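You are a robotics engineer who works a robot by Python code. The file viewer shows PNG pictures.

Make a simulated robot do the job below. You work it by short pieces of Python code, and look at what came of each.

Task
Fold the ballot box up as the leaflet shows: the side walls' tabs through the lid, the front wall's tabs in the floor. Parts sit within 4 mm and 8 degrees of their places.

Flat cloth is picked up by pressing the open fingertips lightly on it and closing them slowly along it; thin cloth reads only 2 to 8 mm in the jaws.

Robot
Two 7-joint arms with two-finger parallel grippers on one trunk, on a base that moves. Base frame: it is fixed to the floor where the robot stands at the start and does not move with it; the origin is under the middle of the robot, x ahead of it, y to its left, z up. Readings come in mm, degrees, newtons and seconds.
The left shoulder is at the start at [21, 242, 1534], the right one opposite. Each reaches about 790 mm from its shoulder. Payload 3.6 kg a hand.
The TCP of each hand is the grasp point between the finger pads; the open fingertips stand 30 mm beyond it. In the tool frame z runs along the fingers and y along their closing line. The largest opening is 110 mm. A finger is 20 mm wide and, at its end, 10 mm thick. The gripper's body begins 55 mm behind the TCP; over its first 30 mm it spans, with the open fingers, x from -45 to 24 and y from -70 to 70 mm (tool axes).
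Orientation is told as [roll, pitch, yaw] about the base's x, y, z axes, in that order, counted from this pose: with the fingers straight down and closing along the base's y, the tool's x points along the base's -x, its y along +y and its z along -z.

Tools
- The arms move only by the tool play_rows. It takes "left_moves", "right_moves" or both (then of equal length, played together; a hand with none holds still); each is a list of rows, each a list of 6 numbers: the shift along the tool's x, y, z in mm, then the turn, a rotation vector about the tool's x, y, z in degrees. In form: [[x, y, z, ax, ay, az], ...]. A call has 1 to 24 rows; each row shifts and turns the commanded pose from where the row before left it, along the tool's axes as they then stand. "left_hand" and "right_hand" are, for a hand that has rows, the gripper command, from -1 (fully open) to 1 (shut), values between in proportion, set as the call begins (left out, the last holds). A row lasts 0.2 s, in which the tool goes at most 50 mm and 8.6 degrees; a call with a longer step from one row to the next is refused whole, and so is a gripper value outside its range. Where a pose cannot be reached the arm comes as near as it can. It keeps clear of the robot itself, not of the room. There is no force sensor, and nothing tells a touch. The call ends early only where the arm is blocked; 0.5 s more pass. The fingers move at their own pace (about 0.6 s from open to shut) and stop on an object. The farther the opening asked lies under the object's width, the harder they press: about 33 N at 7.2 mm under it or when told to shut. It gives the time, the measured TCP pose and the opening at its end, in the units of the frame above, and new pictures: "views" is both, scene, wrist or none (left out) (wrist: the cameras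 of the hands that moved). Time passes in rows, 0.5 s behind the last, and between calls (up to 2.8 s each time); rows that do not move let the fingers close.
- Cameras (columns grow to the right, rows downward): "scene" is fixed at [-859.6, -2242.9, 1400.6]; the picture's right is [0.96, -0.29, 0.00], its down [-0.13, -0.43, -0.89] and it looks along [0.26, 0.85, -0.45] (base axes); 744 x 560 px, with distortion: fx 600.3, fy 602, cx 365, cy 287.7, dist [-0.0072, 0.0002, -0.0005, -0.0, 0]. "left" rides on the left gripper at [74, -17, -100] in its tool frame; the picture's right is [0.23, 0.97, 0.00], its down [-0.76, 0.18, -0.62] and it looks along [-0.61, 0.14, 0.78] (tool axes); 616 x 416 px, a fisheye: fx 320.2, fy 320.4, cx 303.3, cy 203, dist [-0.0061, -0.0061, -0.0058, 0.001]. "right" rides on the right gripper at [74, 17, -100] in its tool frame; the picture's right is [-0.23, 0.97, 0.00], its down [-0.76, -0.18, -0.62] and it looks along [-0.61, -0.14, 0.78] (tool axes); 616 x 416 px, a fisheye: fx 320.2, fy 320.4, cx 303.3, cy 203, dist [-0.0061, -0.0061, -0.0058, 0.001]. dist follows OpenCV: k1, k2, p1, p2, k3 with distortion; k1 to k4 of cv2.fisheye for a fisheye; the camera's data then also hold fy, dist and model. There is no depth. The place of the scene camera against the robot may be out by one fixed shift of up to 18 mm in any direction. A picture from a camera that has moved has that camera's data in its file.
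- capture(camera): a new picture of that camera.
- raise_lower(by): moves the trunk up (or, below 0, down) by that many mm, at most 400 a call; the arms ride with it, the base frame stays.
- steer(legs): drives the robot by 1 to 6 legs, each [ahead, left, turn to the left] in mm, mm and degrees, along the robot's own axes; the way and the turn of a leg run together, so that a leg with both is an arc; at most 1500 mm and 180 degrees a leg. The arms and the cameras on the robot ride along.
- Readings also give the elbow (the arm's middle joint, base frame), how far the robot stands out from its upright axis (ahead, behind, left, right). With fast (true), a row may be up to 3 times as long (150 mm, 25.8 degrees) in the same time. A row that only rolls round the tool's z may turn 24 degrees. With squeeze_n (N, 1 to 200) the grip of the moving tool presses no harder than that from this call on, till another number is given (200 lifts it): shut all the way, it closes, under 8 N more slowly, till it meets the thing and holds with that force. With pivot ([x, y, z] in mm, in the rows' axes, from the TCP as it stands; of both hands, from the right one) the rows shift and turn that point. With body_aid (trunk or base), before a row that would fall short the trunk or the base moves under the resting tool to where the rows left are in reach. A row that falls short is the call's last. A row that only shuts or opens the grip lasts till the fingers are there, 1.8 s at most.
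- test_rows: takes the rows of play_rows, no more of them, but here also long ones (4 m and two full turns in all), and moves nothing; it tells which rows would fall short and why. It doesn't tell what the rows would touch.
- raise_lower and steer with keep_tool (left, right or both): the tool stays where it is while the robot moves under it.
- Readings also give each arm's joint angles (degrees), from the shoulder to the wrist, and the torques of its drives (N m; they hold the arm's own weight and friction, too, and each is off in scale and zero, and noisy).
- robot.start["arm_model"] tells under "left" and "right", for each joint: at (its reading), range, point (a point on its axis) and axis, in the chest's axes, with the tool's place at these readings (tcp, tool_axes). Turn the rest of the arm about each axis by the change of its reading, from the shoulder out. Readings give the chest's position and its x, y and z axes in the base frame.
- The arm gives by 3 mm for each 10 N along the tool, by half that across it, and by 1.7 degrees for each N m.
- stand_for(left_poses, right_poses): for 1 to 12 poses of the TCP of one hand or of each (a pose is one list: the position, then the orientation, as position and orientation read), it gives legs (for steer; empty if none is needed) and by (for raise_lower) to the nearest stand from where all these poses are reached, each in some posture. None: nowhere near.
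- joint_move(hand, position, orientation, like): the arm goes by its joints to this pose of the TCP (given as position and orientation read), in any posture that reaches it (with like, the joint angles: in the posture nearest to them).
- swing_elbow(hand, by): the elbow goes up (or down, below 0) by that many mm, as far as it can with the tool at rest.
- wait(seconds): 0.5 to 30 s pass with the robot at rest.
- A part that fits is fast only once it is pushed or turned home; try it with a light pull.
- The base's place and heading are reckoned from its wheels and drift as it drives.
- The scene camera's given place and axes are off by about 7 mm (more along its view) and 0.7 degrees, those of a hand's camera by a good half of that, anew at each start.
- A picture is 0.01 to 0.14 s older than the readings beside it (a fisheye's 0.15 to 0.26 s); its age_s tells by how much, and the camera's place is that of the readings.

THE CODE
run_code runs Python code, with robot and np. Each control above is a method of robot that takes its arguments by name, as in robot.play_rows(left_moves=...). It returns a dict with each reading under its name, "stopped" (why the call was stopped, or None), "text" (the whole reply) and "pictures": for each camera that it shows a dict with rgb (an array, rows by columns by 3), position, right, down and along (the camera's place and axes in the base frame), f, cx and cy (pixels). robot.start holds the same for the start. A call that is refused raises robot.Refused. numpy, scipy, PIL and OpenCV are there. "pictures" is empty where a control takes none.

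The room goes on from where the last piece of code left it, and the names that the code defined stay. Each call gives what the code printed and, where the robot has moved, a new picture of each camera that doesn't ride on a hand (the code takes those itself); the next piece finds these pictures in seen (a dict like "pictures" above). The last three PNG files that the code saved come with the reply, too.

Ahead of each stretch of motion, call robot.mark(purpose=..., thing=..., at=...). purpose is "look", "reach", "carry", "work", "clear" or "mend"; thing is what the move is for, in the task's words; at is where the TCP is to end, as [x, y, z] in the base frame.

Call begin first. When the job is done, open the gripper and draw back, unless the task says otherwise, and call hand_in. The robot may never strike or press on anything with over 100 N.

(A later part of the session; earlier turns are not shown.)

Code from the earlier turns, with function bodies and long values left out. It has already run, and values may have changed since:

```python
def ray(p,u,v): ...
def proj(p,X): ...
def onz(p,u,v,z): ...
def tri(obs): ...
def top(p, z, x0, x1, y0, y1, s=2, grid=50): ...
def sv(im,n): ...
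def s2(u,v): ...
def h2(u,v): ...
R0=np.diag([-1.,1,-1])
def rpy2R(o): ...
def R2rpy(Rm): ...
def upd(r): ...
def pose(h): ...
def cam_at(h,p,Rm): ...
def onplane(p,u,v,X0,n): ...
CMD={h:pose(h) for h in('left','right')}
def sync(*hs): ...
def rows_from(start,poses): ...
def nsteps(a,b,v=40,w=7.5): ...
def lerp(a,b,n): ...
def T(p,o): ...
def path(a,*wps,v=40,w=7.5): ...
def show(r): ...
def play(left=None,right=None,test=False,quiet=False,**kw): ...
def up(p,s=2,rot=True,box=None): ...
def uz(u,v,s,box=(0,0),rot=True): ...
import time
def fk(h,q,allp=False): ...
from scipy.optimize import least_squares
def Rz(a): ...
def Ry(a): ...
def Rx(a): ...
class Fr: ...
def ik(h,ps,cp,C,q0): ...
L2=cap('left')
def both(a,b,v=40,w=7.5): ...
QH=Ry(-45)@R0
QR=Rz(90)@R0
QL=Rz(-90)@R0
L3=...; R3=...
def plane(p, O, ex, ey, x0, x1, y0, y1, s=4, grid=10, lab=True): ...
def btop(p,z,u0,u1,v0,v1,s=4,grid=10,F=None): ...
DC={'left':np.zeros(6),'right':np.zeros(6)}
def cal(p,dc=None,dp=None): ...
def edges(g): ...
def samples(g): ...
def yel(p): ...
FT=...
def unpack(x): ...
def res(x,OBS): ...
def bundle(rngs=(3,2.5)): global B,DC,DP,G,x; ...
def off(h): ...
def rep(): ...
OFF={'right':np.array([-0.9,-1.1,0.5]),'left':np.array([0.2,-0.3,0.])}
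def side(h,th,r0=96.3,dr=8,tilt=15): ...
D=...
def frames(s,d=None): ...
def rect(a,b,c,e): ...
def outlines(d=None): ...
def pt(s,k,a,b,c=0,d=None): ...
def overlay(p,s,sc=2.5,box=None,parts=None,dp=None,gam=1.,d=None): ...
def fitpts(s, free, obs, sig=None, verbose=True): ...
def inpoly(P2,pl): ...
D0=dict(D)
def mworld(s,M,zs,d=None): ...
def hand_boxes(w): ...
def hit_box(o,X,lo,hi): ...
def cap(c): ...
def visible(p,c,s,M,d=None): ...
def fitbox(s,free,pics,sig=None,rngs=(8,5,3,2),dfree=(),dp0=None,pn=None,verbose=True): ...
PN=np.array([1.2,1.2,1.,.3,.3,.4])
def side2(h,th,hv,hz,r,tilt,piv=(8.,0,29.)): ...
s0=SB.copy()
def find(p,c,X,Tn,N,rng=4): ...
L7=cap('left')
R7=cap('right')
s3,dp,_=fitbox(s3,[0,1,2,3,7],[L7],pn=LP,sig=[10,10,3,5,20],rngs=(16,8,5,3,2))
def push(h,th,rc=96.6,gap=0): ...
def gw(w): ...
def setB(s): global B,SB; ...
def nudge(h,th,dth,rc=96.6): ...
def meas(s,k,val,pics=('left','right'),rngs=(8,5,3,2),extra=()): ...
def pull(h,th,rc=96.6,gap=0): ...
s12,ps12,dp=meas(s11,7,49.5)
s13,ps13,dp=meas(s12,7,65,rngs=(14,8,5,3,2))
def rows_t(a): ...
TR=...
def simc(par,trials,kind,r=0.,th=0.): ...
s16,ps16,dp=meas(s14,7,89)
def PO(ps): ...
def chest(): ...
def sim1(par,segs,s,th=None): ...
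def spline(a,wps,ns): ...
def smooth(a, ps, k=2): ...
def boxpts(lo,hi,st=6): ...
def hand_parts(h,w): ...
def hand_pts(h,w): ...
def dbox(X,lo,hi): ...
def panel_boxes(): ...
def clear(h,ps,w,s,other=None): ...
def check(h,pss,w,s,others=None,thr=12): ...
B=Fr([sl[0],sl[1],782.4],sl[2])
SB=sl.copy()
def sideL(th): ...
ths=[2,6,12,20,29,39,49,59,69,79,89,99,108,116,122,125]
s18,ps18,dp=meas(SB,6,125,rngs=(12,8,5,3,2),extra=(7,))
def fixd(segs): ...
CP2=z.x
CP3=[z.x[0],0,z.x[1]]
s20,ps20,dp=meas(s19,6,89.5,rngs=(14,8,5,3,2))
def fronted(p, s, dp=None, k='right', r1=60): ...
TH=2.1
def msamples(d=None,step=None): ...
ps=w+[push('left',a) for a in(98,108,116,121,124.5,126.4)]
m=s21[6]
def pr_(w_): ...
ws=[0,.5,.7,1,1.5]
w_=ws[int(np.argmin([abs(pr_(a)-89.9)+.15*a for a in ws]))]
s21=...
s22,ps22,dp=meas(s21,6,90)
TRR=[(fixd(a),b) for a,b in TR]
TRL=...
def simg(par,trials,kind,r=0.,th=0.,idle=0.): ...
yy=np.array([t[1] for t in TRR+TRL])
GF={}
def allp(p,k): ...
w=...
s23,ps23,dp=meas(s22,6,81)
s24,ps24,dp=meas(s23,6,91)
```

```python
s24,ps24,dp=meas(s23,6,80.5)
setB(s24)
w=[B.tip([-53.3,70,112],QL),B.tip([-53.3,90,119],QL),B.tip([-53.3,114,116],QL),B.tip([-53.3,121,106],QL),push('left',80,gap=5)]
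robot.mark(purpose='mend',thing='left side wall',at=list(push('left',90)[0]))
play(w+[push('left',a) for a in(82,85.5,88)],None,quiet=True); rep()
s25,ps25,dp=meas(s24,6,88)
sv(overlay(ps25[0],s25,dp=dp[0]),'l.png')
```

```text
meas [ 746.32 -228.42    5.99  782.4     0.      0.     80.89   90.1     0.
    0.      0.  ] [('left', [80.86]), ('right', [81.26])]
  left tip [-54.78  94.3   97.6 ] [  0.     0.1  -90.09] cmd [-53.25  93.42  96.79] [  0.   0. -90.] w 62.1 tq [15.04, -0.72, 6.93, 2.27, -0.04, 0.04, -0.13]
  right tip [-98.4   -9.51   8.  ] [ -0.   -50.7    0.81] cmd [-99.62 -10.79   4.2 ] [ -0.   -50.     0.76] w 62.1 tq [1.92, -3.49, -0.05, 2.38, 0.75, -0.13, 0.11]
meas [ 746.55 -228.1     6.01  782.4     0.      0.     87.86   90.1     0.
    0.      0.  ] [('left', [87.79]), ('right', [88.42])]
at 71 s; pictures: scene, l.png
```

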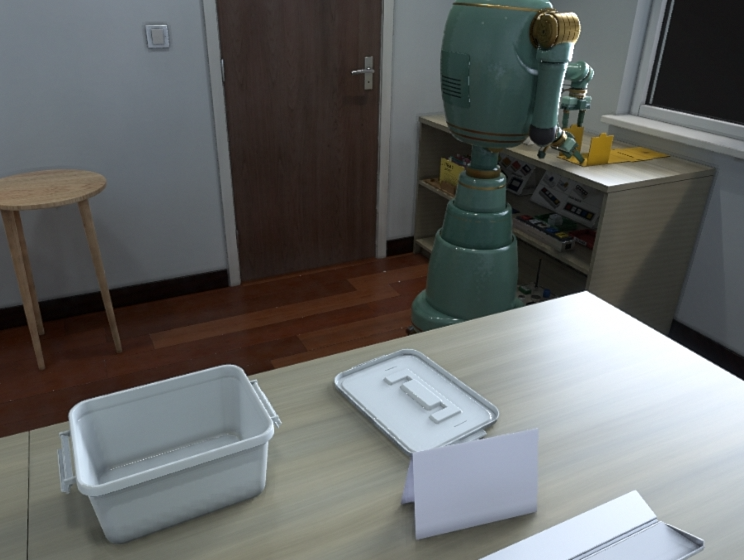

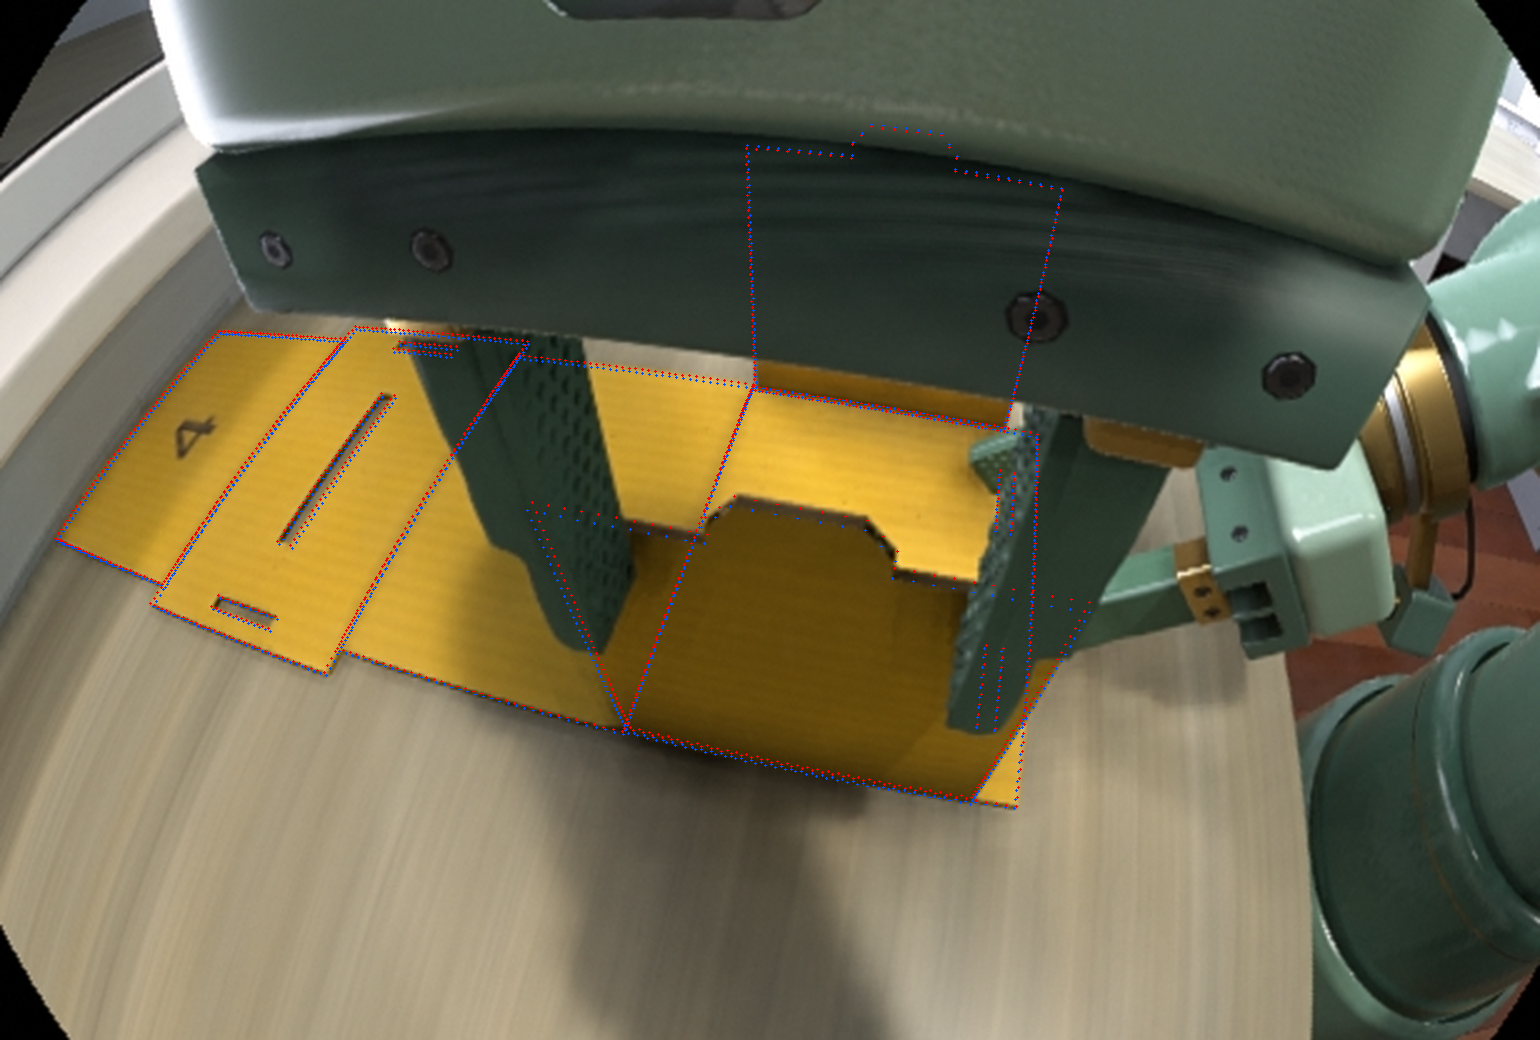

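```python
D.update(hz=0.,ah=79.55); D0.update(hz=0.,ah=79.55)
def frames(s,d=None):
    d=d or D; hz=d['hz']; e=np.array([0,0,hz])
    Rf=Rz(s[2])@Ry(s[5])@Rx(s[4]); o=np.array([s[0],s[1],s[3]])+Rf@[0,0,-TH/2]; F={'floor':(o,Rf)}
    for k,sg,a in(('left',1,s[6]),('right',-1,s[7])):
        Q=Rf@Rx(sg*a); F[k]=(o+Rf@[0,sg*d['ah'],hz]-Q@e,Q)
    Rb=Rf@Ry(-s[8]); o1=o+Rf@e-Rb@e; F['back']=(o1,Rb); Rl=Rb@Ry(-s[9]); o2=o1+Rb@[d['hb'],0,hz]-Rl@e; F['lid']=(o2,Rl)
    Rw=Rl@Ry(-s[10]); F['front']=(o2+Rl@[d['ll'],0,hz]-Rw@e,Rw); return F
def gfit(sets,dk,rngs=(3,2),cams=True):
    # sets: (state, free angle indices, pictures)
    global D,DC
    y=[np.array([D[k] for k in dk]),DC['left'].copy(),DC['right'].copy()]; idx=[]
    for s,fa,ps in sets: y+=[np.array(s)[[0,1,2]+fa],np.zeros(6*len(ps))]
    cut=np.cumsum([len(a) for a in y])[:-1]; y=np.concatenate(y); y0=y.copy()
    def un(y):
        v=np.split(y,cut); d=dict(D); d.update(zip(dk,v[0])); out=[]
        for i,(s,fa,ps) in enumerate(sets):
            t=np.array(s); t[3]=782.3; t[[0,1,2]+fa]=v[3+2*i]; out.append((t,v[4+2*i].reshape(-1,6)))
        return d,{'left':v[1],'right':v[2]},out
    for rng in rngs:
        d,dc,out=un(y); M=msamples(d); ob=[]
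        for (t,dp),(s,fa,ps) in zip(out,sets):
            for p,e in zip(ps,dp):
                c=cal(p,dc[p['cam']],e); ok,zs=visible(p,c,t,M,d); ix=np.where(ok)[0]; X,Tn,N,_=mworld(t,M[ix],zs[ix],d); o=find(p,c,X,Tn,N,rng).reshape(-1,5); ii=ix[o[:,0].astype(int)]; ob.append((ii,zs[ii],o[:,1:3],o[:,3:5]))
        def f(y):
            d,dc,out=un(y); M=msamples(d); r=[]; j=0
            for (t,dp),(s,fa,ps) in zip(out,sets):
                for p,e in zip(ps,dp):
                    ii,zs,uv,n=ob[j]; j+=1; r.append(((proj(cal(p,dc[p['cam']],e),mworld(t,M[ii],zs,d)[0])-uv)*n).sum(1)/0.5); r.append(e/PN)
            for h_,p in(('left',L2),('right',R3)):
                o,Q=p['pose']
                for (a,b),uv in FT[h_]: r.append((np.array([615,415])-proj(cal(p,dc[h_]),o+Q@[a,np.sign(b)*55.4,30.2])-uv)/0.5)
                r.append(dc[h_]/[2.5,2.5,2.5,.35,.35,.35])
            r.append((y[:len(dk)]-y0[:len(dk)])/2); r.append((y-y0)[len(dk)+12:]/50); return np.concatenate(r)
        z=least_squares(f,y,loss='cauchy',f_scale=1.5,max_nfev=8); y=z.x
    d,dc,out=un(y); sd=np.sqrt(np.diag(np.linalg.inv(z.jac.T@z.jac)))
    print({k:(round(float(d[k]),2),round(float(e),2)) for k,e in zip(dk,sd)},dc,z.cost)
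    for (t,dp),(s,fa,ps) in zip(out,sets): print(t[fa],dp.round(1).tolist())
    return d,dc,out
STEP=5.
def z_(s,**k):
    s=np.array(s); 
    for a,b in k.items(): s[int(a[1:])]=b
    return s
sets=[(z_(s0,i7=0),[],[L3,R3]),(z_(s3,i6=0),[7],[L7,R7]),(s12,[7],ps12),(s13,[7],ps13),(s16,[7],ps16),(z_(s18,i7=89.3),[6,7],ps18),(z_(s20,i7=89.3),[6,7],ps20),(z_(s22,i7=89.3),[6,7],ps22),(z_(s24,i7=89.3),[6,7],ps24),(z_(s25,i7=89.3),[6,7],ps25)]
t0=time.time(); dN,dcN,outN=gfit(sets,['hz','ah','a','hw','ht','u0','uf','hb','ll','hf','al','ab','sw','uc']); print(time.time()-t0)
```

```text
{'hz': (-0.05, 0.24), 'ah': (79.59, 0.22), 'a': (79.54, 0.1), 'hw': (111.09, 0.27), 'ht': (123.41, 0.34), 'u0': (-107.01, 0.08), 'uf': (-120.97, 0.07), 'hb': (113.05, 0.39), 'll': (109.81, 0.43), 'hf': (110.41, 0.45), 'al': (91.43, 0.11), 'ab': (80.97, 0.1), 'sw': (5.67, 0.11), 'uc': (-54.31, 0.23)} {'left': array([-0.5 , -0.36,  3.7 , -0.29,  0.  , -0.2 ]), 'right': array([-1.25, -2.8 ,  2.42, -0.08, -0.73, -0.  ])} 804.5344492063668
[] [[0.2, -0.0, 0.2, -0.0, 0.0, 0.3], [-0.0, 0.1, -0.0, 0.1, 0.3, -0.4]]
[58.28] [[0.2, 0.1, 0.4, -0.0, -0.2, 0.1], [0.2, 0.1, 0.1, 0.2, -0.4, -0.2]]
[48.78] [[-0.0, -0.2, -0.1, -0.1, 0.0, -0.3], [-0.1, 0.2, 0.1, 0.2, 0.1, 0.5]]
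[64.83] [[-0.0, 0.1, -0.2, -0.1, -0.0, 0.1], [-0.2, -0.1, 0.1, 0.1, 0.2, 0.0]]
[90.17] [[-0.1, -0.2, -0.2, -0.1, -0.1, -0.3], [-0.0, 0.1, 0.1, 0.2, -0.1, 0.3]]
[121.51  89.32] [[0.0, 0.1, 0.1, 0.1, -0.5, 0.1], [-0.1, -0.1, -0.2, -0.1, -0.1, -0.1]]
[89.   89.28] [[0.1, 0.0, -0.2, -0.1, 0.2, -0.0], [-0.0, 0.1, -0.2, -0.0, 0.0, 0.1]]
[92.28 89.28] [[0.0, -0.1, 0.1, -0.2, -0.3, -0.2], [-0.0, 0.0, -0.3, -0.0, 0.1, 0.1]]
[81.06 89.32] [[0.0, 0.2, -0.1, 0.0, -0.1, -0.0], [-0.0, -0.1, -0.2, -0.0, -0.1, -0.2]]
[87.94 89.31] [[-0.0, 0.1, -0.1, 0.1, 0.1, -0.1], [-0.0, -0.1, -0.1, -0.0, -0.1, -0.1]]
25.002936840057373
at 71 s; pictures: none, as the robot has not moved
```

```python
_ls=least_squares
class _Z: pass
def least_squares(f,y,loss=None,f_scale=1.5,max_nfev=8,**kw):
    if loss!='cauchy' or kw: return _ls(f,y,**({'loss':loss} if loss else {}),**kw)
    y=np.array(y,float)
    for outer in range(2):
        r=f(y); J=np.stack([(f(y+np.eye(len(y))[i]*1e-3)-r)/1e-3 for i in range(len(y))],1); dy=np.zeros(len(y))
        for it in range(12):
            rr=r+J@dy; w=1/(1+(rr/(f_scale*(1+3*.6**it)))**2); A=J*np.sqrt(w)[:,None]; dy=np.linalg.lstsq(A,-r*np.sqrt(w),rcond=None)[0]
        y=y+dy
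    z=_Z(); z.x=y; z.fun=f(y); z.jac=A; z.cost=float(.5*f_scale**2*np.log1p((z.fun/f_scale)**2).sum()); return z
t0=time.time(); dN,dcN,outN=gfit(sets,['hz','ah','a','hw','ht','u0','uf','hb','ll','hf','al','ab','sw','uc'],rngs=(6,3,2)); print(time.time()-t0)
```

```text
{'hz': (-0.19, 0.13), 'ah': (79.82, 0.12), 'a': (79.56, 0.07), 'hw': (110.55, 0.14), 'ht': (123.28, 0.17), 'u0': (-107.0, 0.06), 'uf': (-121.01, 0.05), 'hb': (113.8, 0.26), 'll': (109.21, 0.33), 'hf': (110.76, 0.34), 'al': (91.51, 0.08), 'ab': (81.07, 0.07), 'sw': (5.93, 0.1), 'uc': (-53.89, 0.15)} {'left': array([-0.33, -0.8 ,  3.92, -0.36, -0.08, -0.31]), 'right': array([-1.65, -2.92,  2.35, -0.14, -0.84, -0.02])} 286.14319969079247
[] [[0.1, -0.3, 0.2, 0.0, 0.1, 0.3], [-0.1, 0.3, 0.2, -0.0, 0.3, -0.4]]
[58.27] [[-0.9, -0.2, 1.1, -0.2, -0.2, -0.0], [0.9, 0.2, 0.3, -0.0, -0.1, -0.1]]
[48.96] [[0.8, -0.7, -0.3, -0.0, 0.0, 0.0], [-0.8, 0.7, -0.2, 0.2, 0.1, 0.1]]
[64.87] [[0.2, 0.7, -0.2, -0.0, 0.0, -0.0], [-0.2, -0.7, 0.7, -0.0, 0.1, 0.1]]
[90.2] [[0.2, -2.1, -0.2, -0.0, 0.0, -0.0], [-0.2, 2.1, 1.5, -0.3, -0.0, -0.0]]
[121.35  88.91] [[0.7, 1.0, 1.6, 0.0, -0.1, 0.0], [-0.7, -1.0, -0.5, -0.0, 0.0, -0.1]]
[88.92 89.05] [[0.0, -0.2, -2.1, -0.2, -0.1, -0.0], [-0.0, 0.2, -0.6, -0.0, 0.0, 0.0]]
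[92.37 89.24] [[0.9, -1.5, 1.0, 0.0, 0.0, 0.2], [-0.9, 1.5, -0.6, -0.1, -0.0, 0.1]]
[80.97 89.39] [[0.2, 0.5, -0.1, 0.0, -0.1, 0.0], [-0.2, -0.5, -0.6, -0.0, -0.1, -0.0]]
[88.05 89.49] [[-0.2, 0.3, -0.6, 0.1, 0.1, -0.1], [0.2, -0.3, -0.6, -0.0, -0.1, 0.0]]
29.843411207199097
at 71 s; pictures: none, as the robot has not moved
```

```python
D.update(dN); D['hz']=0.; D['ah']=79.75; D['uc']=-54.2; DC=dcN; STEP=3.
def shift(h,d): return (CMD[h][0]+B.R@np.array(d,float),CMD[h][1])
play([shift('left',[0,-2,0]),shift('left',[0,-3.8,0])],None,quiet=True)
s26,ps26,dp=meas(s25,6,90)
e=90.1-s26[6]
if e>0.45:
    play([shift('left',[0,-e*1.93,0])],None,quiet=True); s26,ps26,dp=meas(s26,6,90)
play([shift('left',[0,4,1]),shift('left',[0,10,12]),shift('left',[0,6,40])],None,quiet=True); rep()
s27,ps27,dp=meas(s26,6,90)
sv(overlay(ps27[0],s27,dp=dp[0]),'l.png')
```

```text
meas [ 745.52 -227.36    6.31  782.4     0.      0.     90.     90.1     0.
    0.      0.  ] [('left', [89.96]), ('right', [90.23])]
  left tip [-53.77  97.57 137.4 ] [  0.1    0.   -89.99] cmd [-53.25  95.62 136.79] [  0.   0. -90.] w 62.1 tq [14.42, -1.03, 7.03, 1.79, 0.06, -0.03, -0.13]
  right tip [-98.4   -9.51   8.  ] [ -0.   -50.7    0.81] cmd [-99.62 -10.79   4.2 ] [ -0.   -50.     0.76] w 62.1 tq [1.54, -3.0, -0.11, 2.42, 0.79, -0.14, 0.08]
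meas [ 746.03 -226.88    6.31  782.4     0.      0.     90.49   90.1     0.
    0.      0.  ] [('left', [90.44]), ('right', [90.83])]
at 73 s; pictures: scene, l.png
```

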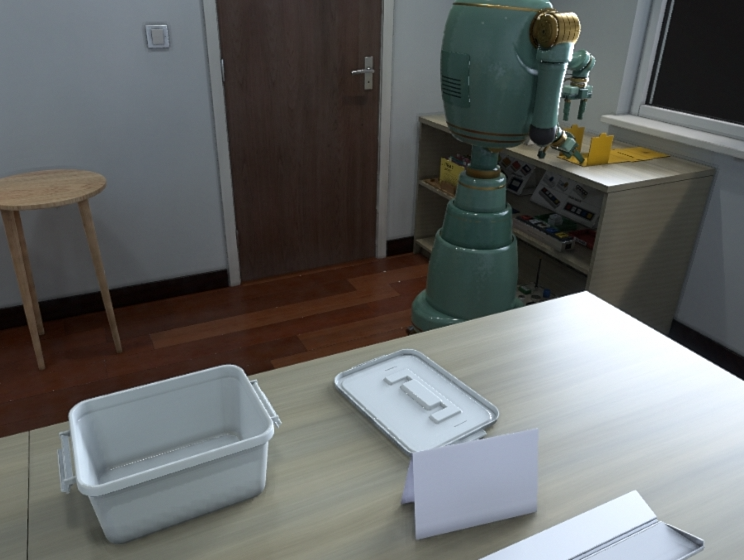

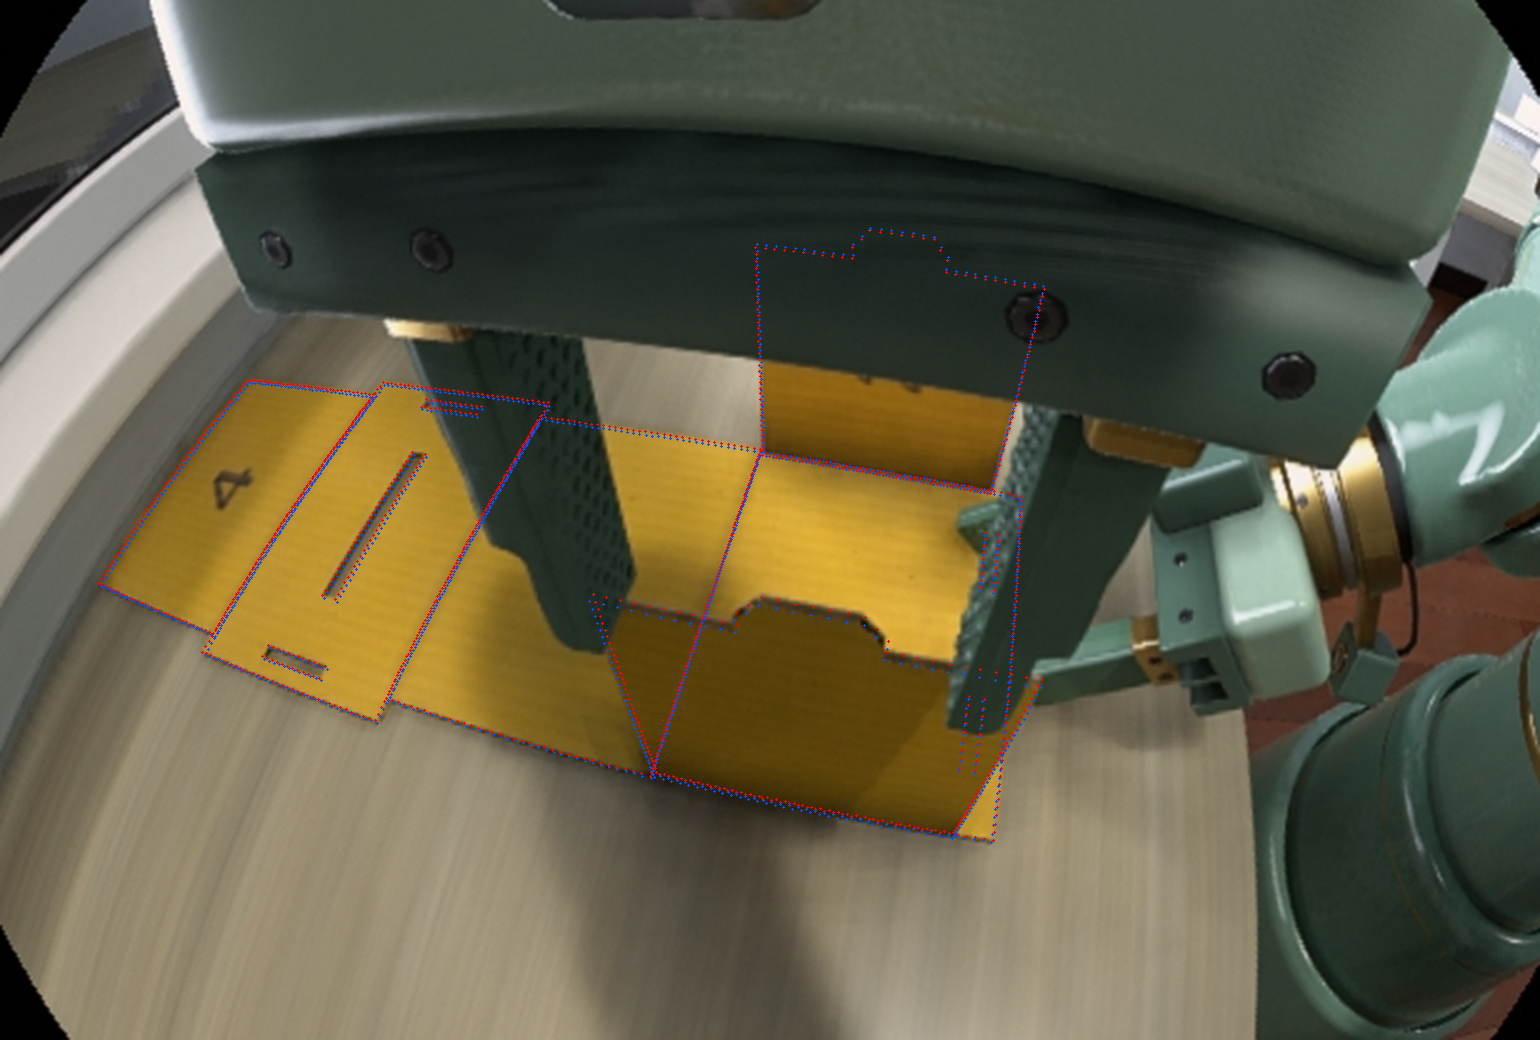

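```python
s27[7]=90.0; setB(s27)
QH3=Ry(-36)@R0
la=smooth(CMD['left'],spline(CMD['left'],[B.tip([-75,100,150],Rz(-66)@Ry(-4)@R0),B.tip([-135,55,125],Rz(-22)@Ry(-20)@R0),B.tip([-135,5,70],Rz(-2)@Ry(-33)@R0),B.tip([-72,0,28],QH3)],[4,7,4,3]))
ra=smooth(CMD['right'],spline(CMD['right'],[B.tip([-140,-14,45],Rz(3)@Ry(-45)@R0),B.tip([-160,-110,90],Rz(28)@Ry(-27)@R0),B.tip([-110,-150,130],Rz(62)@Ry(-8)@R0),B.tip([-35,-118,150],QR)],[3,5,6,4]))
check('left',la,66,SB,('right',ra,62)); check('right',ra,62,SB)
for h,v in(('left',la),('right',ra)): rr=np.array(rows_from(CMD[h],v)); print(np.linalg.norm(rr[:,:3],axis=1).max(),np.linalg.norm(rr[:,3:],axis=1).max())
play(la,ra,test=True);
```

```text
left 11 [-134.   42.  110.] {'left': (7.9, 'f+')}
right 0 [-113.  -13.   18.] {'floor': (10.3, 'f+')}
25.115069250179573 6.668961872821106
22.74020322507053 7.274616763896519
every row is in reach
at 73 s; pictures: scene
```

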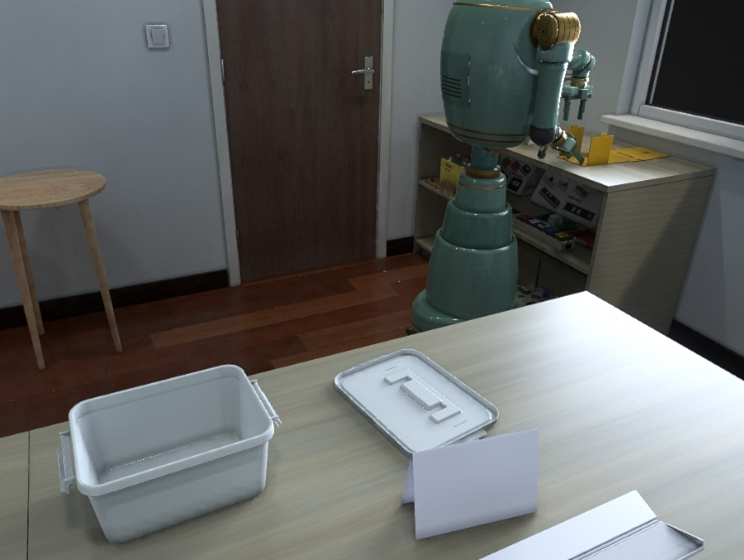

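```python
la=smooth(CMD['left'],spline(CMD['left'],[B.tip([-75,100,155],Rz(-66)@Ry(-4)@R0),B.tip([-140,50,140],Rz(-20)@Ry(-20)@R0),B.tip([-135,2,75],Rz(-2)@Ry(-33)@R0),B.tip([-72,0,28],QH3)],[4,7,4,3]))
r0=shift('right',[0,0,10])
ra=[r0]+smooth(r0,spline(r0,[B.tip([-140,-14,45],Rz(3)@Ry(-45)@R0),B.tip([-160,-110,90],Rz(28)@Ry(-27)@R0),B.tip([-110,-150,130],Rz(62)@Ry(-8)@R0),B.tip([-35,-112,145],QR)],[2,5,6,4]))
check('left',la,66,SB,('right',ra,62)); check('right',ra[1:],62,SB)
robot.mark(purpose='reach',thing='floor and back wall',at=list(ra[-1][0]))
play(la,ra,left_hand=gw(66),quiet=True); rep()
s28,ps28,dp=meas(SB,7,90,extra=(6,))
sv(overlay(ps28[0],s28,dp=dp[0]),'l.png'); sv(overlay(ps28[1],s28,dp=dp[1]),'r.png')
```

```text
left tip [-72.21   0.7   26.2 ] [  0.2  -35.9   -0.21] cmd [-72.   0.  28.] [  0. -36.  -0.] w 66.1 tq [11.61, -2.53, 5.53, 3.57, -0.51, -0.03, -0.13]
  right tip [ -35.66 -112.37  143.3 ] [-0.1   0.   90.29] cmd [ -35. -112.  145.] [ 0.  0. 90.] w 62.1 tq [14.54, -1.22, 3.77, 4.83, -0.01, -0.01, 0.02]
meas [ 744.19 -228.95    6.21  782.4     0.      0.     90.74   89.44    0.
    0.      0.  ] [('left', [89.64, 90.67]), ('right', [89.32, 76.68])]
at 77 s; pictures: scene, l.png, r.png
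```

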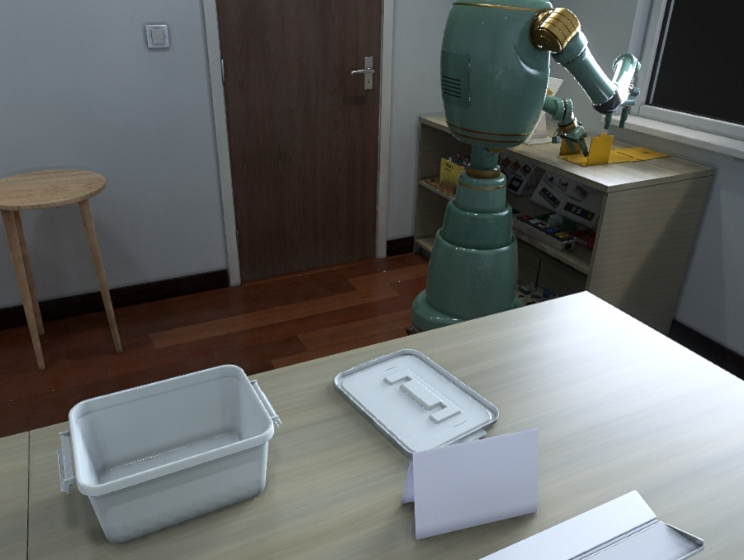

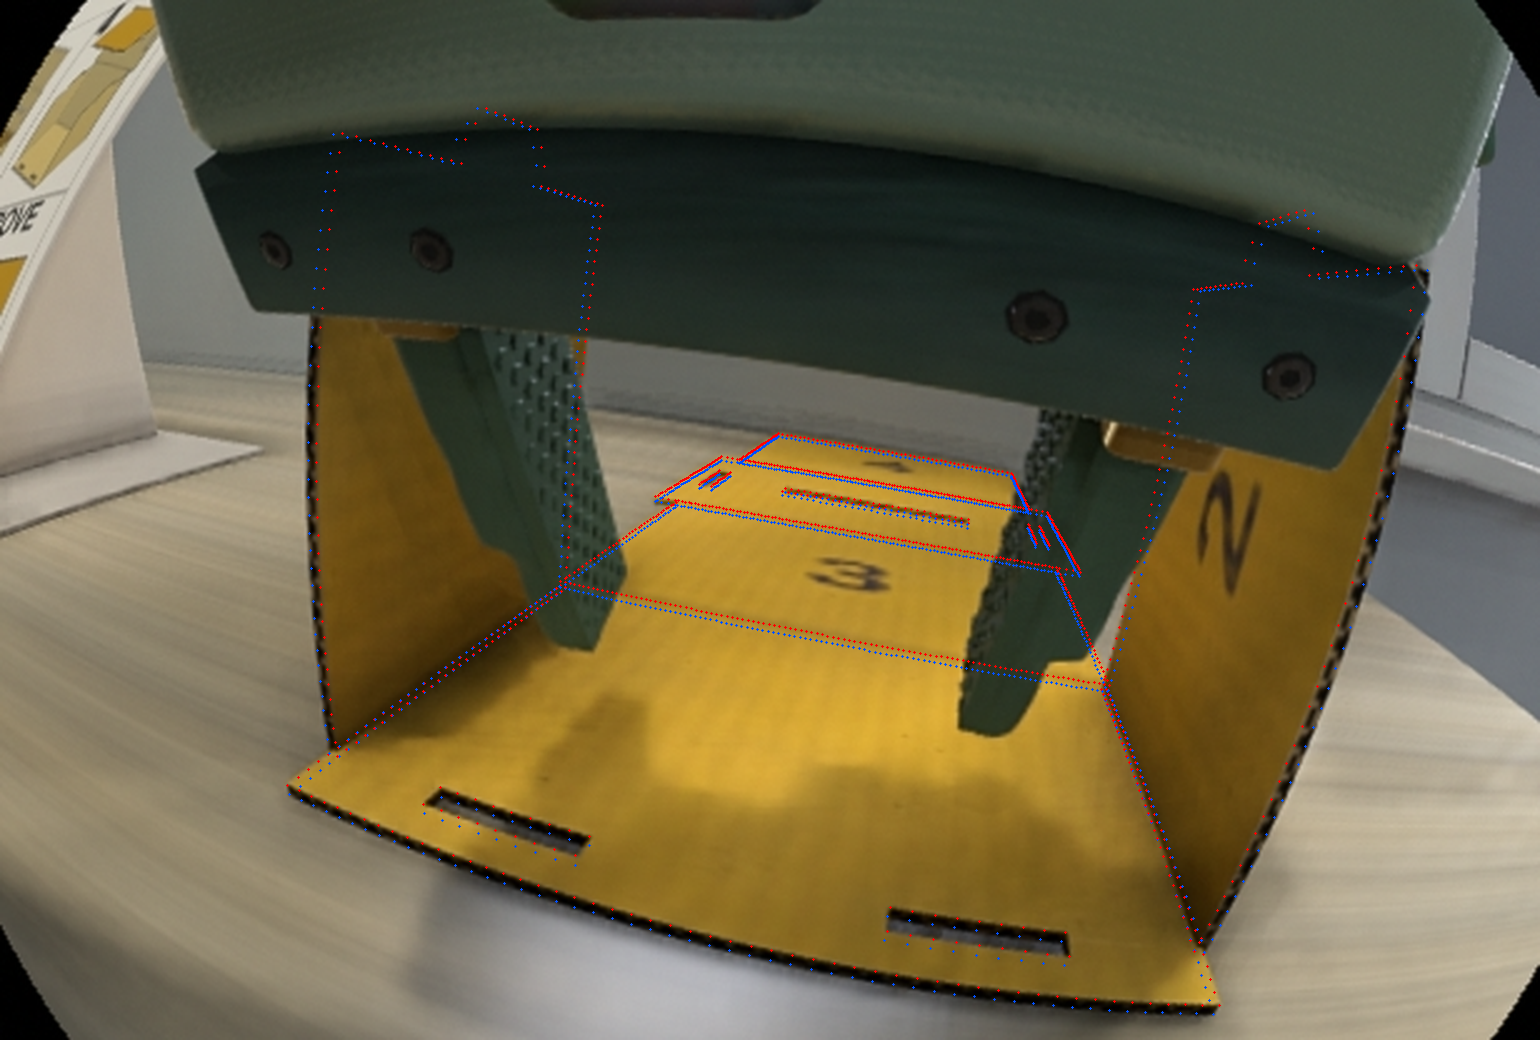

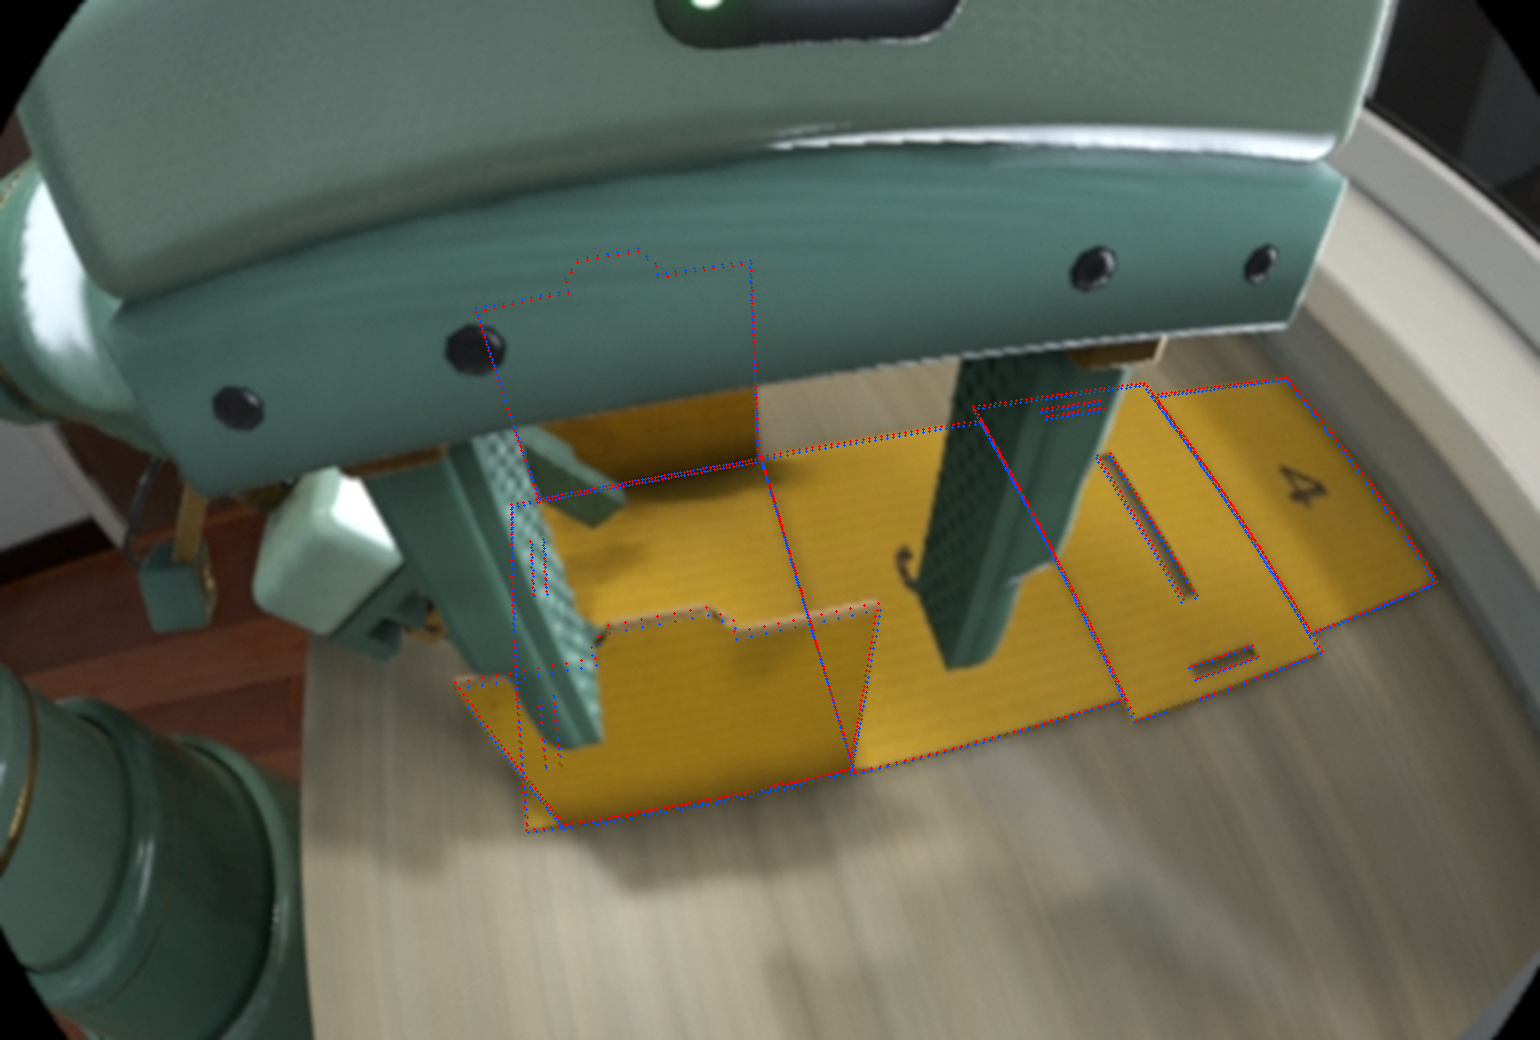

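```python
s28[6]=90.55; setB(s28); OFF['right']=np.array([-0.7,0.,-0.8])
hl1=B.tip([-89,10,16],QH); hl=B.tip([-89,10,4.6],QH)
la=lerp(CMD['left'],hl1,2)+lerp(hl1,hl,2)
w=[B.tip([-45,-108,125],QR),B.tip([-53.5,-103,107],QR),push('right',88,gap=6),push('right',89,gap=1)]
ra=w+[push('right',a) for a in(98,108,116,121,123.5)]
ss=np.array([SB]*len(ra)); ss[4:,7]=[98,108,116,121,124.5]
check('left',la+[hl]*5,66,ss,('right',ra,62),thr=6)
robot.mark(purpose='mend',thing='right side wall',at=list(ra[-1][0]))
play(la,ra,quiet=True); rep()
s29,ps29,dp=meas(SB,7,123.5)
if s29[7]<122.6:
    play(None,[nudge('right',s29[7],(123.2-s29[7])*.8)],quiet=True); s29,ps29,dp=meas(s29,7,123.5)
play(None,[push('right',a) for a in(119,111,103,96,91,87,83)],quiet=True)
s30,ps30,dp=meas(s29,7,90.8)
sv(overlay(ps30[1],s30,dp=dp[1]),'r.png')
```

```text
left 2 [-89.  10.  10.] {'floor': (3.2, 'f+'), 'shelf': (5.6, 'f+')}
left 3 [-89.  10.   5.] {'floor': (0.4, 'f-'), 'shelf': (-0.1, 'f+')}
left 4 [-89.  10.   5.] {'floor': (0.4, 'f-'), 'shelf': (-0.1, 'f+')}
left 5 [-89.  10.   5.] {'floor': (0.4, 'f-'), 'shelf': (-0.1, 'f+')}
left 6 [-89.  10.   5.] {'floor': (0.4, 'f-'), 'shelf': (-0.1, 'f+')}
left 7 [-89.  10.   5.] {'floor': (0.4, 'f-'), 'shelf': (-0.1, 'f+')}
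left 8 [-89.  10.   5.] {'floor': (0.4, 'f-'), 'shelf': (-0.1, 'f+')}
  left tip [-88.93   9.95   7.71] [  0.   -45.6   -0.01] cmd [-89.   10.    4.6] [  0. -45.  -0.] w 66.1 tq [4.67, -1.16, 2.07, 1.1, 1.36, 0.54, -0.07]
  right tip [-55.54 -36.75  81.6 ] [-0.1   0.   90.29] cmd [-53.5  -37.32  80.77] [ 0.  0. 90.] w 62.1 tq [13.57, -3.37, 2.74, 5.25, 0.06, 0.02, 0.03]
meas [ 745.57 -226.75    6.17  782.4     0.      0.     90.55  122.43    0.
    0.      0.  ] [('left', [122.86]), ('right', [122.14])]
meas [ 745.01 -228.93    6.09  782.4     0.      0.     90.55  123.75    0.
    0.      0.  ] [('left', [124.3]), ('right', [123.31])]
meas [ 745.62 -229.23    6.13  782.4     0.      0.     90.55   91.91    0.
    0.      0.  ] [('left', [92.17]), ('right', [91.71])]
at 82 s; pictures: scene, r.png
```

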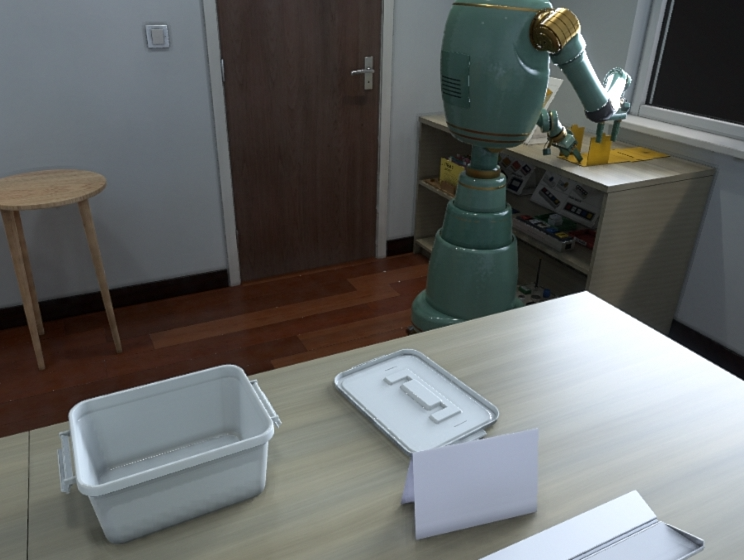

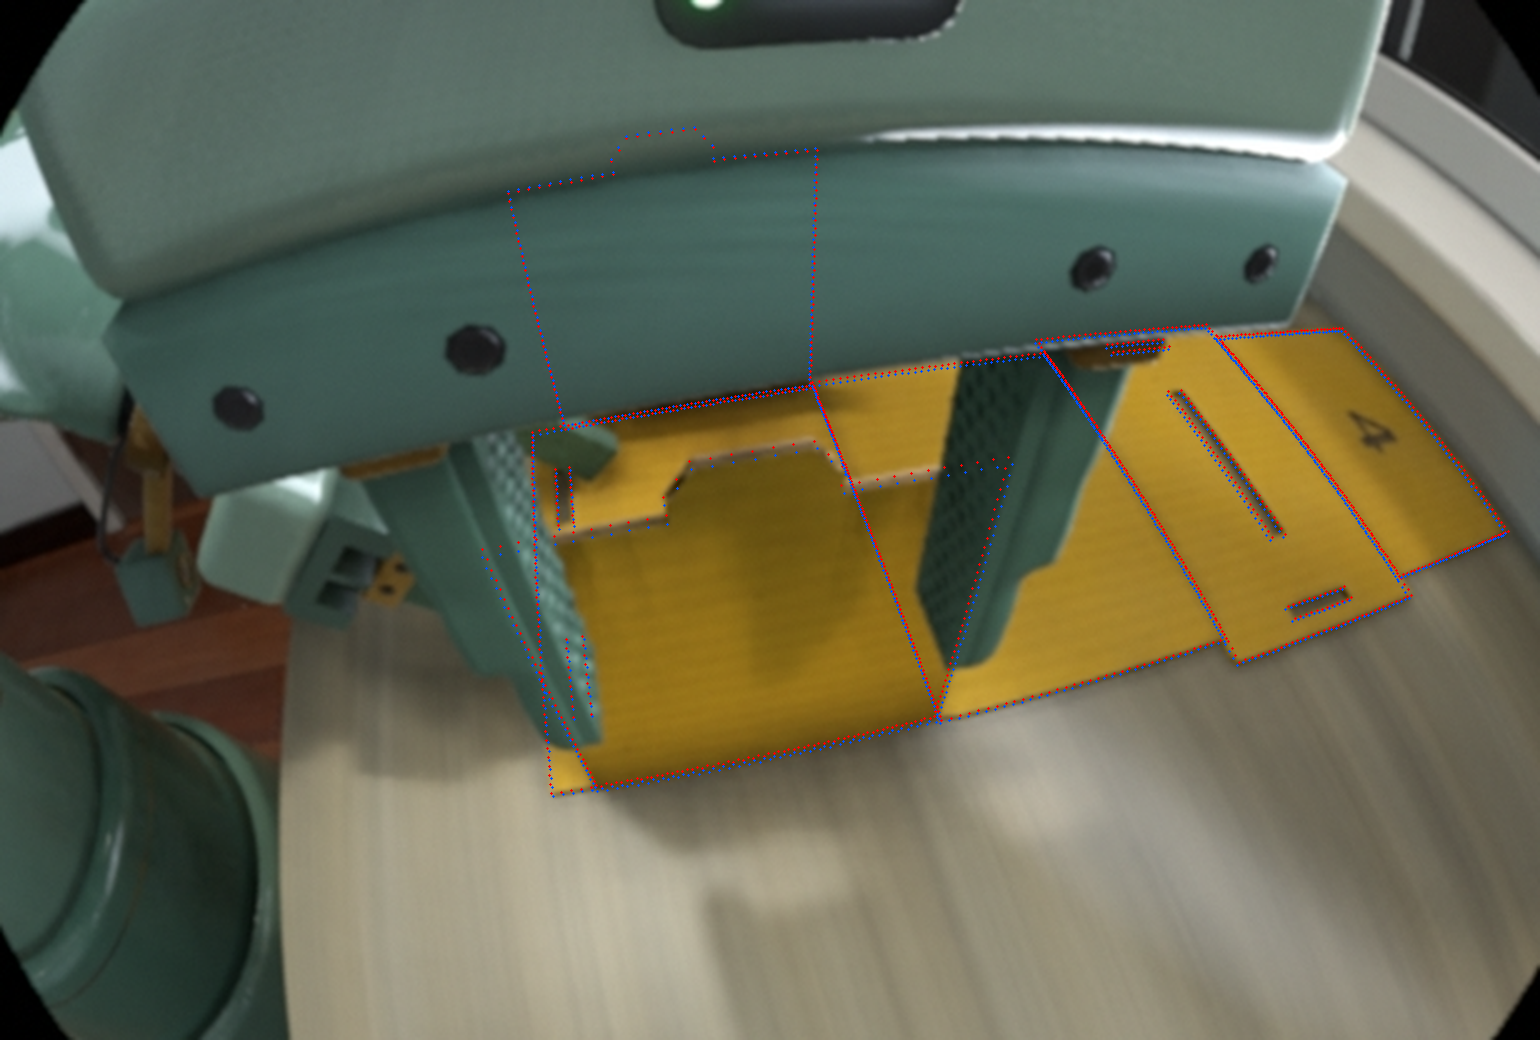

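```python
setB(s30)
w=[B.tip([-53,-101,111],QR),B.tip([-53,-90,119],QR),B.tip([-53,-66,119],QR),B.tip([-53,-57,111],QR),B.tip([-53,-57,100],QR),B.tip([-53,-62.5,98],QR),B.tip([-53,-65.5,98],QR)]
robot.mark(purpose='mend',thing='right side wall',at=list(w[-1][0]))
play(None,w,quiet=True); rep()
s31,ps31,dp=meas(s30,7,91.5)
for i in range(2):
    sr,_,_=fitbox(s31,[0,1,2,7],[ps31[1]],pn=np.array([.01,.01,1,.3,.3,.01]),rngs=(4,3,2),verbose=False)
    tv=Fr([sr[0],sr[1],782.4],sr[2]).inv(ps31[1]['pose'])[0][1]; gap=(tv-10)+(79.75+110.55*np.cos(np.radians(s31[7]))-1.05); print('gap',gap)
    e=s31[7]-90.45
    if e<0.2: break
    play(None,[shift('right',[0,-(e*1.93+max(gap,0)*(i==0))*0.85,0])],quiet=True)
    s31,ps31,dp=meas(s31,7,90.4)
play(None,[shift('right',[0,5,1]),shift('right',[0,8,14]),shift('right',[10,0,38])],quiet=True)
s32,ps32,dp=meas(s31,7,90.3)
sv(overlay(ps32[1],s32,dp=dp[1]),'r.png')
```

```text
left tip [-90.33  10.25   7.81] [  0.   -45.6    0.07] cmd [-90.4  10.3   4.6] [  0.   -45.     0.08] w 66.1 tq [4.87, -0.99, 1.98, 1.15, 1.28, 0.58, -0.08]
  right tip [-54.99 -65.61  99.1 ] [-0.1  -0.1  90.37] cmd [-53.  -65.5  98. ] [ 0.  0. 90.] w 62.1 tq [14.0, -2.31, 3.13, 4.85, 0.1, -0.09, 0.04]
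meas [ 745.69 -229.12    6.12  782.4     0.      0.     90.55   91.83    0.
    0.      0.  ] [('left', [92.21]), ('right', [91.78])]
gap 0.06209728111744539
meas [ 744.77 -228.85    6.08  782.4     0.      0.     90.55   90.33    0.
    0.      0.  ] [('left', [90.81]), ('right', [90.26])]
gap 0.4226317400000852
meas [ 746.31 -229.54    6.14  782.4     0.      0.     90.55   89.89    0.
    0.      0.  ] [('left', [90.3]), ('right', [89.84])]
at 85 s; pictures: scene, r.png
```

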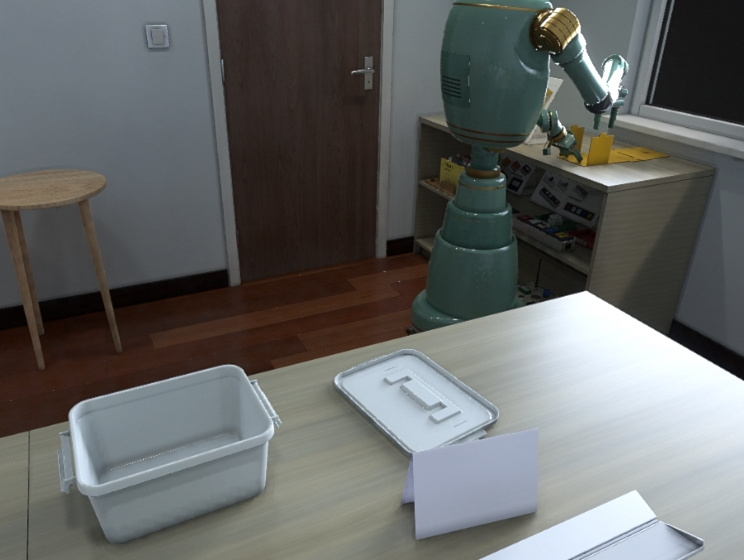

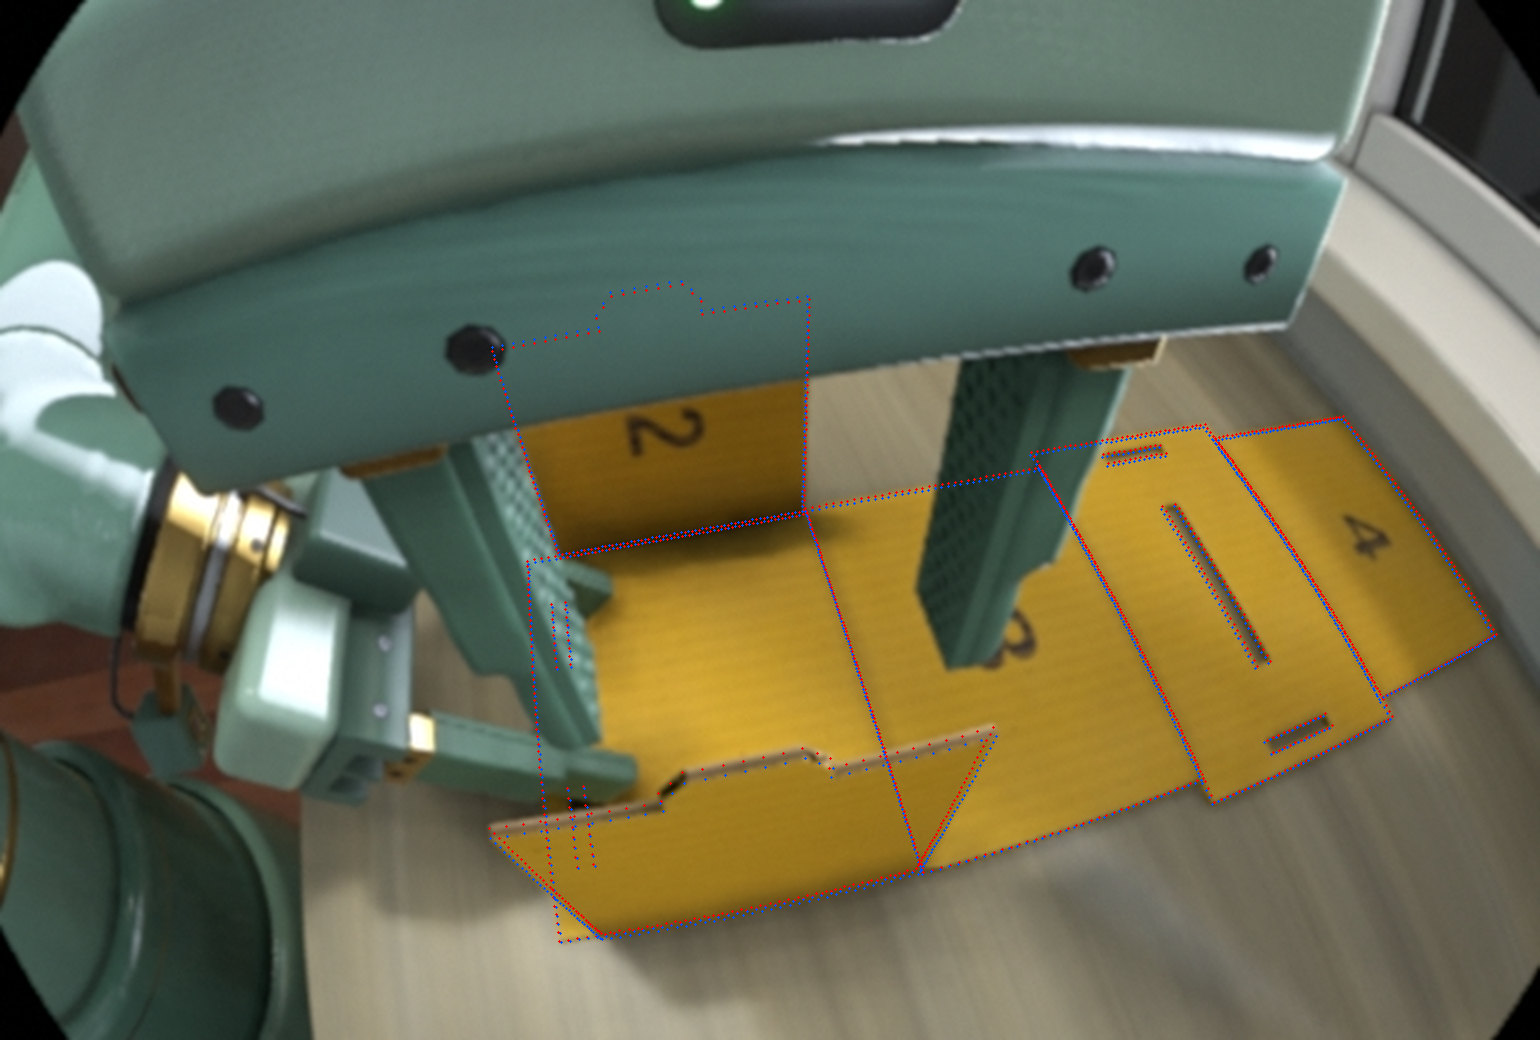

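```python
s32[7]=90.0; setB(s32)
robot.mark(purpose='reach',thing='back wall',at=list(CMD['right'][0]))
pl_=pose('left'); pr_=pose('right')
r=upd(robot.raise_lower(by=-150,keep_tool='both')); print(r['text'])
print(pose('left')[0]-pl_[0],pose('right')[0]-pr_[0]); rep()
cp,C=chest()
for k,ps in {'edge100':B.tip([100,-91,-2],QR),'edge60':B.tip([60,-91,-2],QR),'edge60r':B.tip([60,-115,-2],QR)}.items():
    sh=cp+C@[19.6,-241.4,0]; print(k,np.linalg.norm(ps[0]-190*ps[1][:,2]-sh))
```

```text
t: 88.0
left_position: [630.9, -231.1, 811.7]
left_orientation: [0.0, -45.3, 6.5]
left_grip_width: 66.2
left_joint angles: [44.5, 16.5, -76.7, 120.6, 36.3, -126.4, 119.7]
left_joint torques: [5.6, -0.64, 2.53, 1.11, 0.76, 0.67, -0.16]
left_elbow: [438.5, 26.1, 877.5]
right_position: [708.6, -299.8, 949.8]
right_orientation: [-0.2, 0.0, 96.5]
right_grip_width: 62.1
right_joint angles: [79.4, 15.3, -59.6, 96.9, 134.3, -153.6, 46.6]
right_joint torques: [14.03, -0.99, 6.15, 1.43, -0.05, -0.09, -0.01]
right_elbow: [629.0, -553.6, 1026.6]
trunk travel left (down, up): [-246.0, 517.0]
robot x, y, heading: [209.4, -304.1, 7.3]
stands out: [552.0, 321.0, 368.0, 369.0]
chest position: [282.8, -296.9, 1132.5]
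chest axes: [[0.9721, 0.1224, -0.1999], [-0.1249, 0.9922, -0.0002], [0.1984, 0.0251, 0.9798]]
[-2.5 -0.1  0.5] [ 0.  -0.4  0.4]
  left tip [-93.59  10.94   8.2 ] [ -0.   -45.3    0.36] cmd [-91.06  10.71   4.6 ] [ -0.   -45.     0.07] w 66.2 tq [5.6, -0.64, 2.53, 1.11, 0.76, 0.67, -0.16]
  right tip [-44.91 -65.82 137.4 ] [-0.2   0.   90.36] cmd [-43.67 -67.43 136.  ] [ 0.    0.   89.99] w 62.1 tq [14.03, -0.99, 6.15, 1.43, -0.05, -0.09, -0.01]
edge100 583.9157128175822
edge60 546.805529819869
edge60r 539.9425096850044
at 88 s; pictures: scene
```

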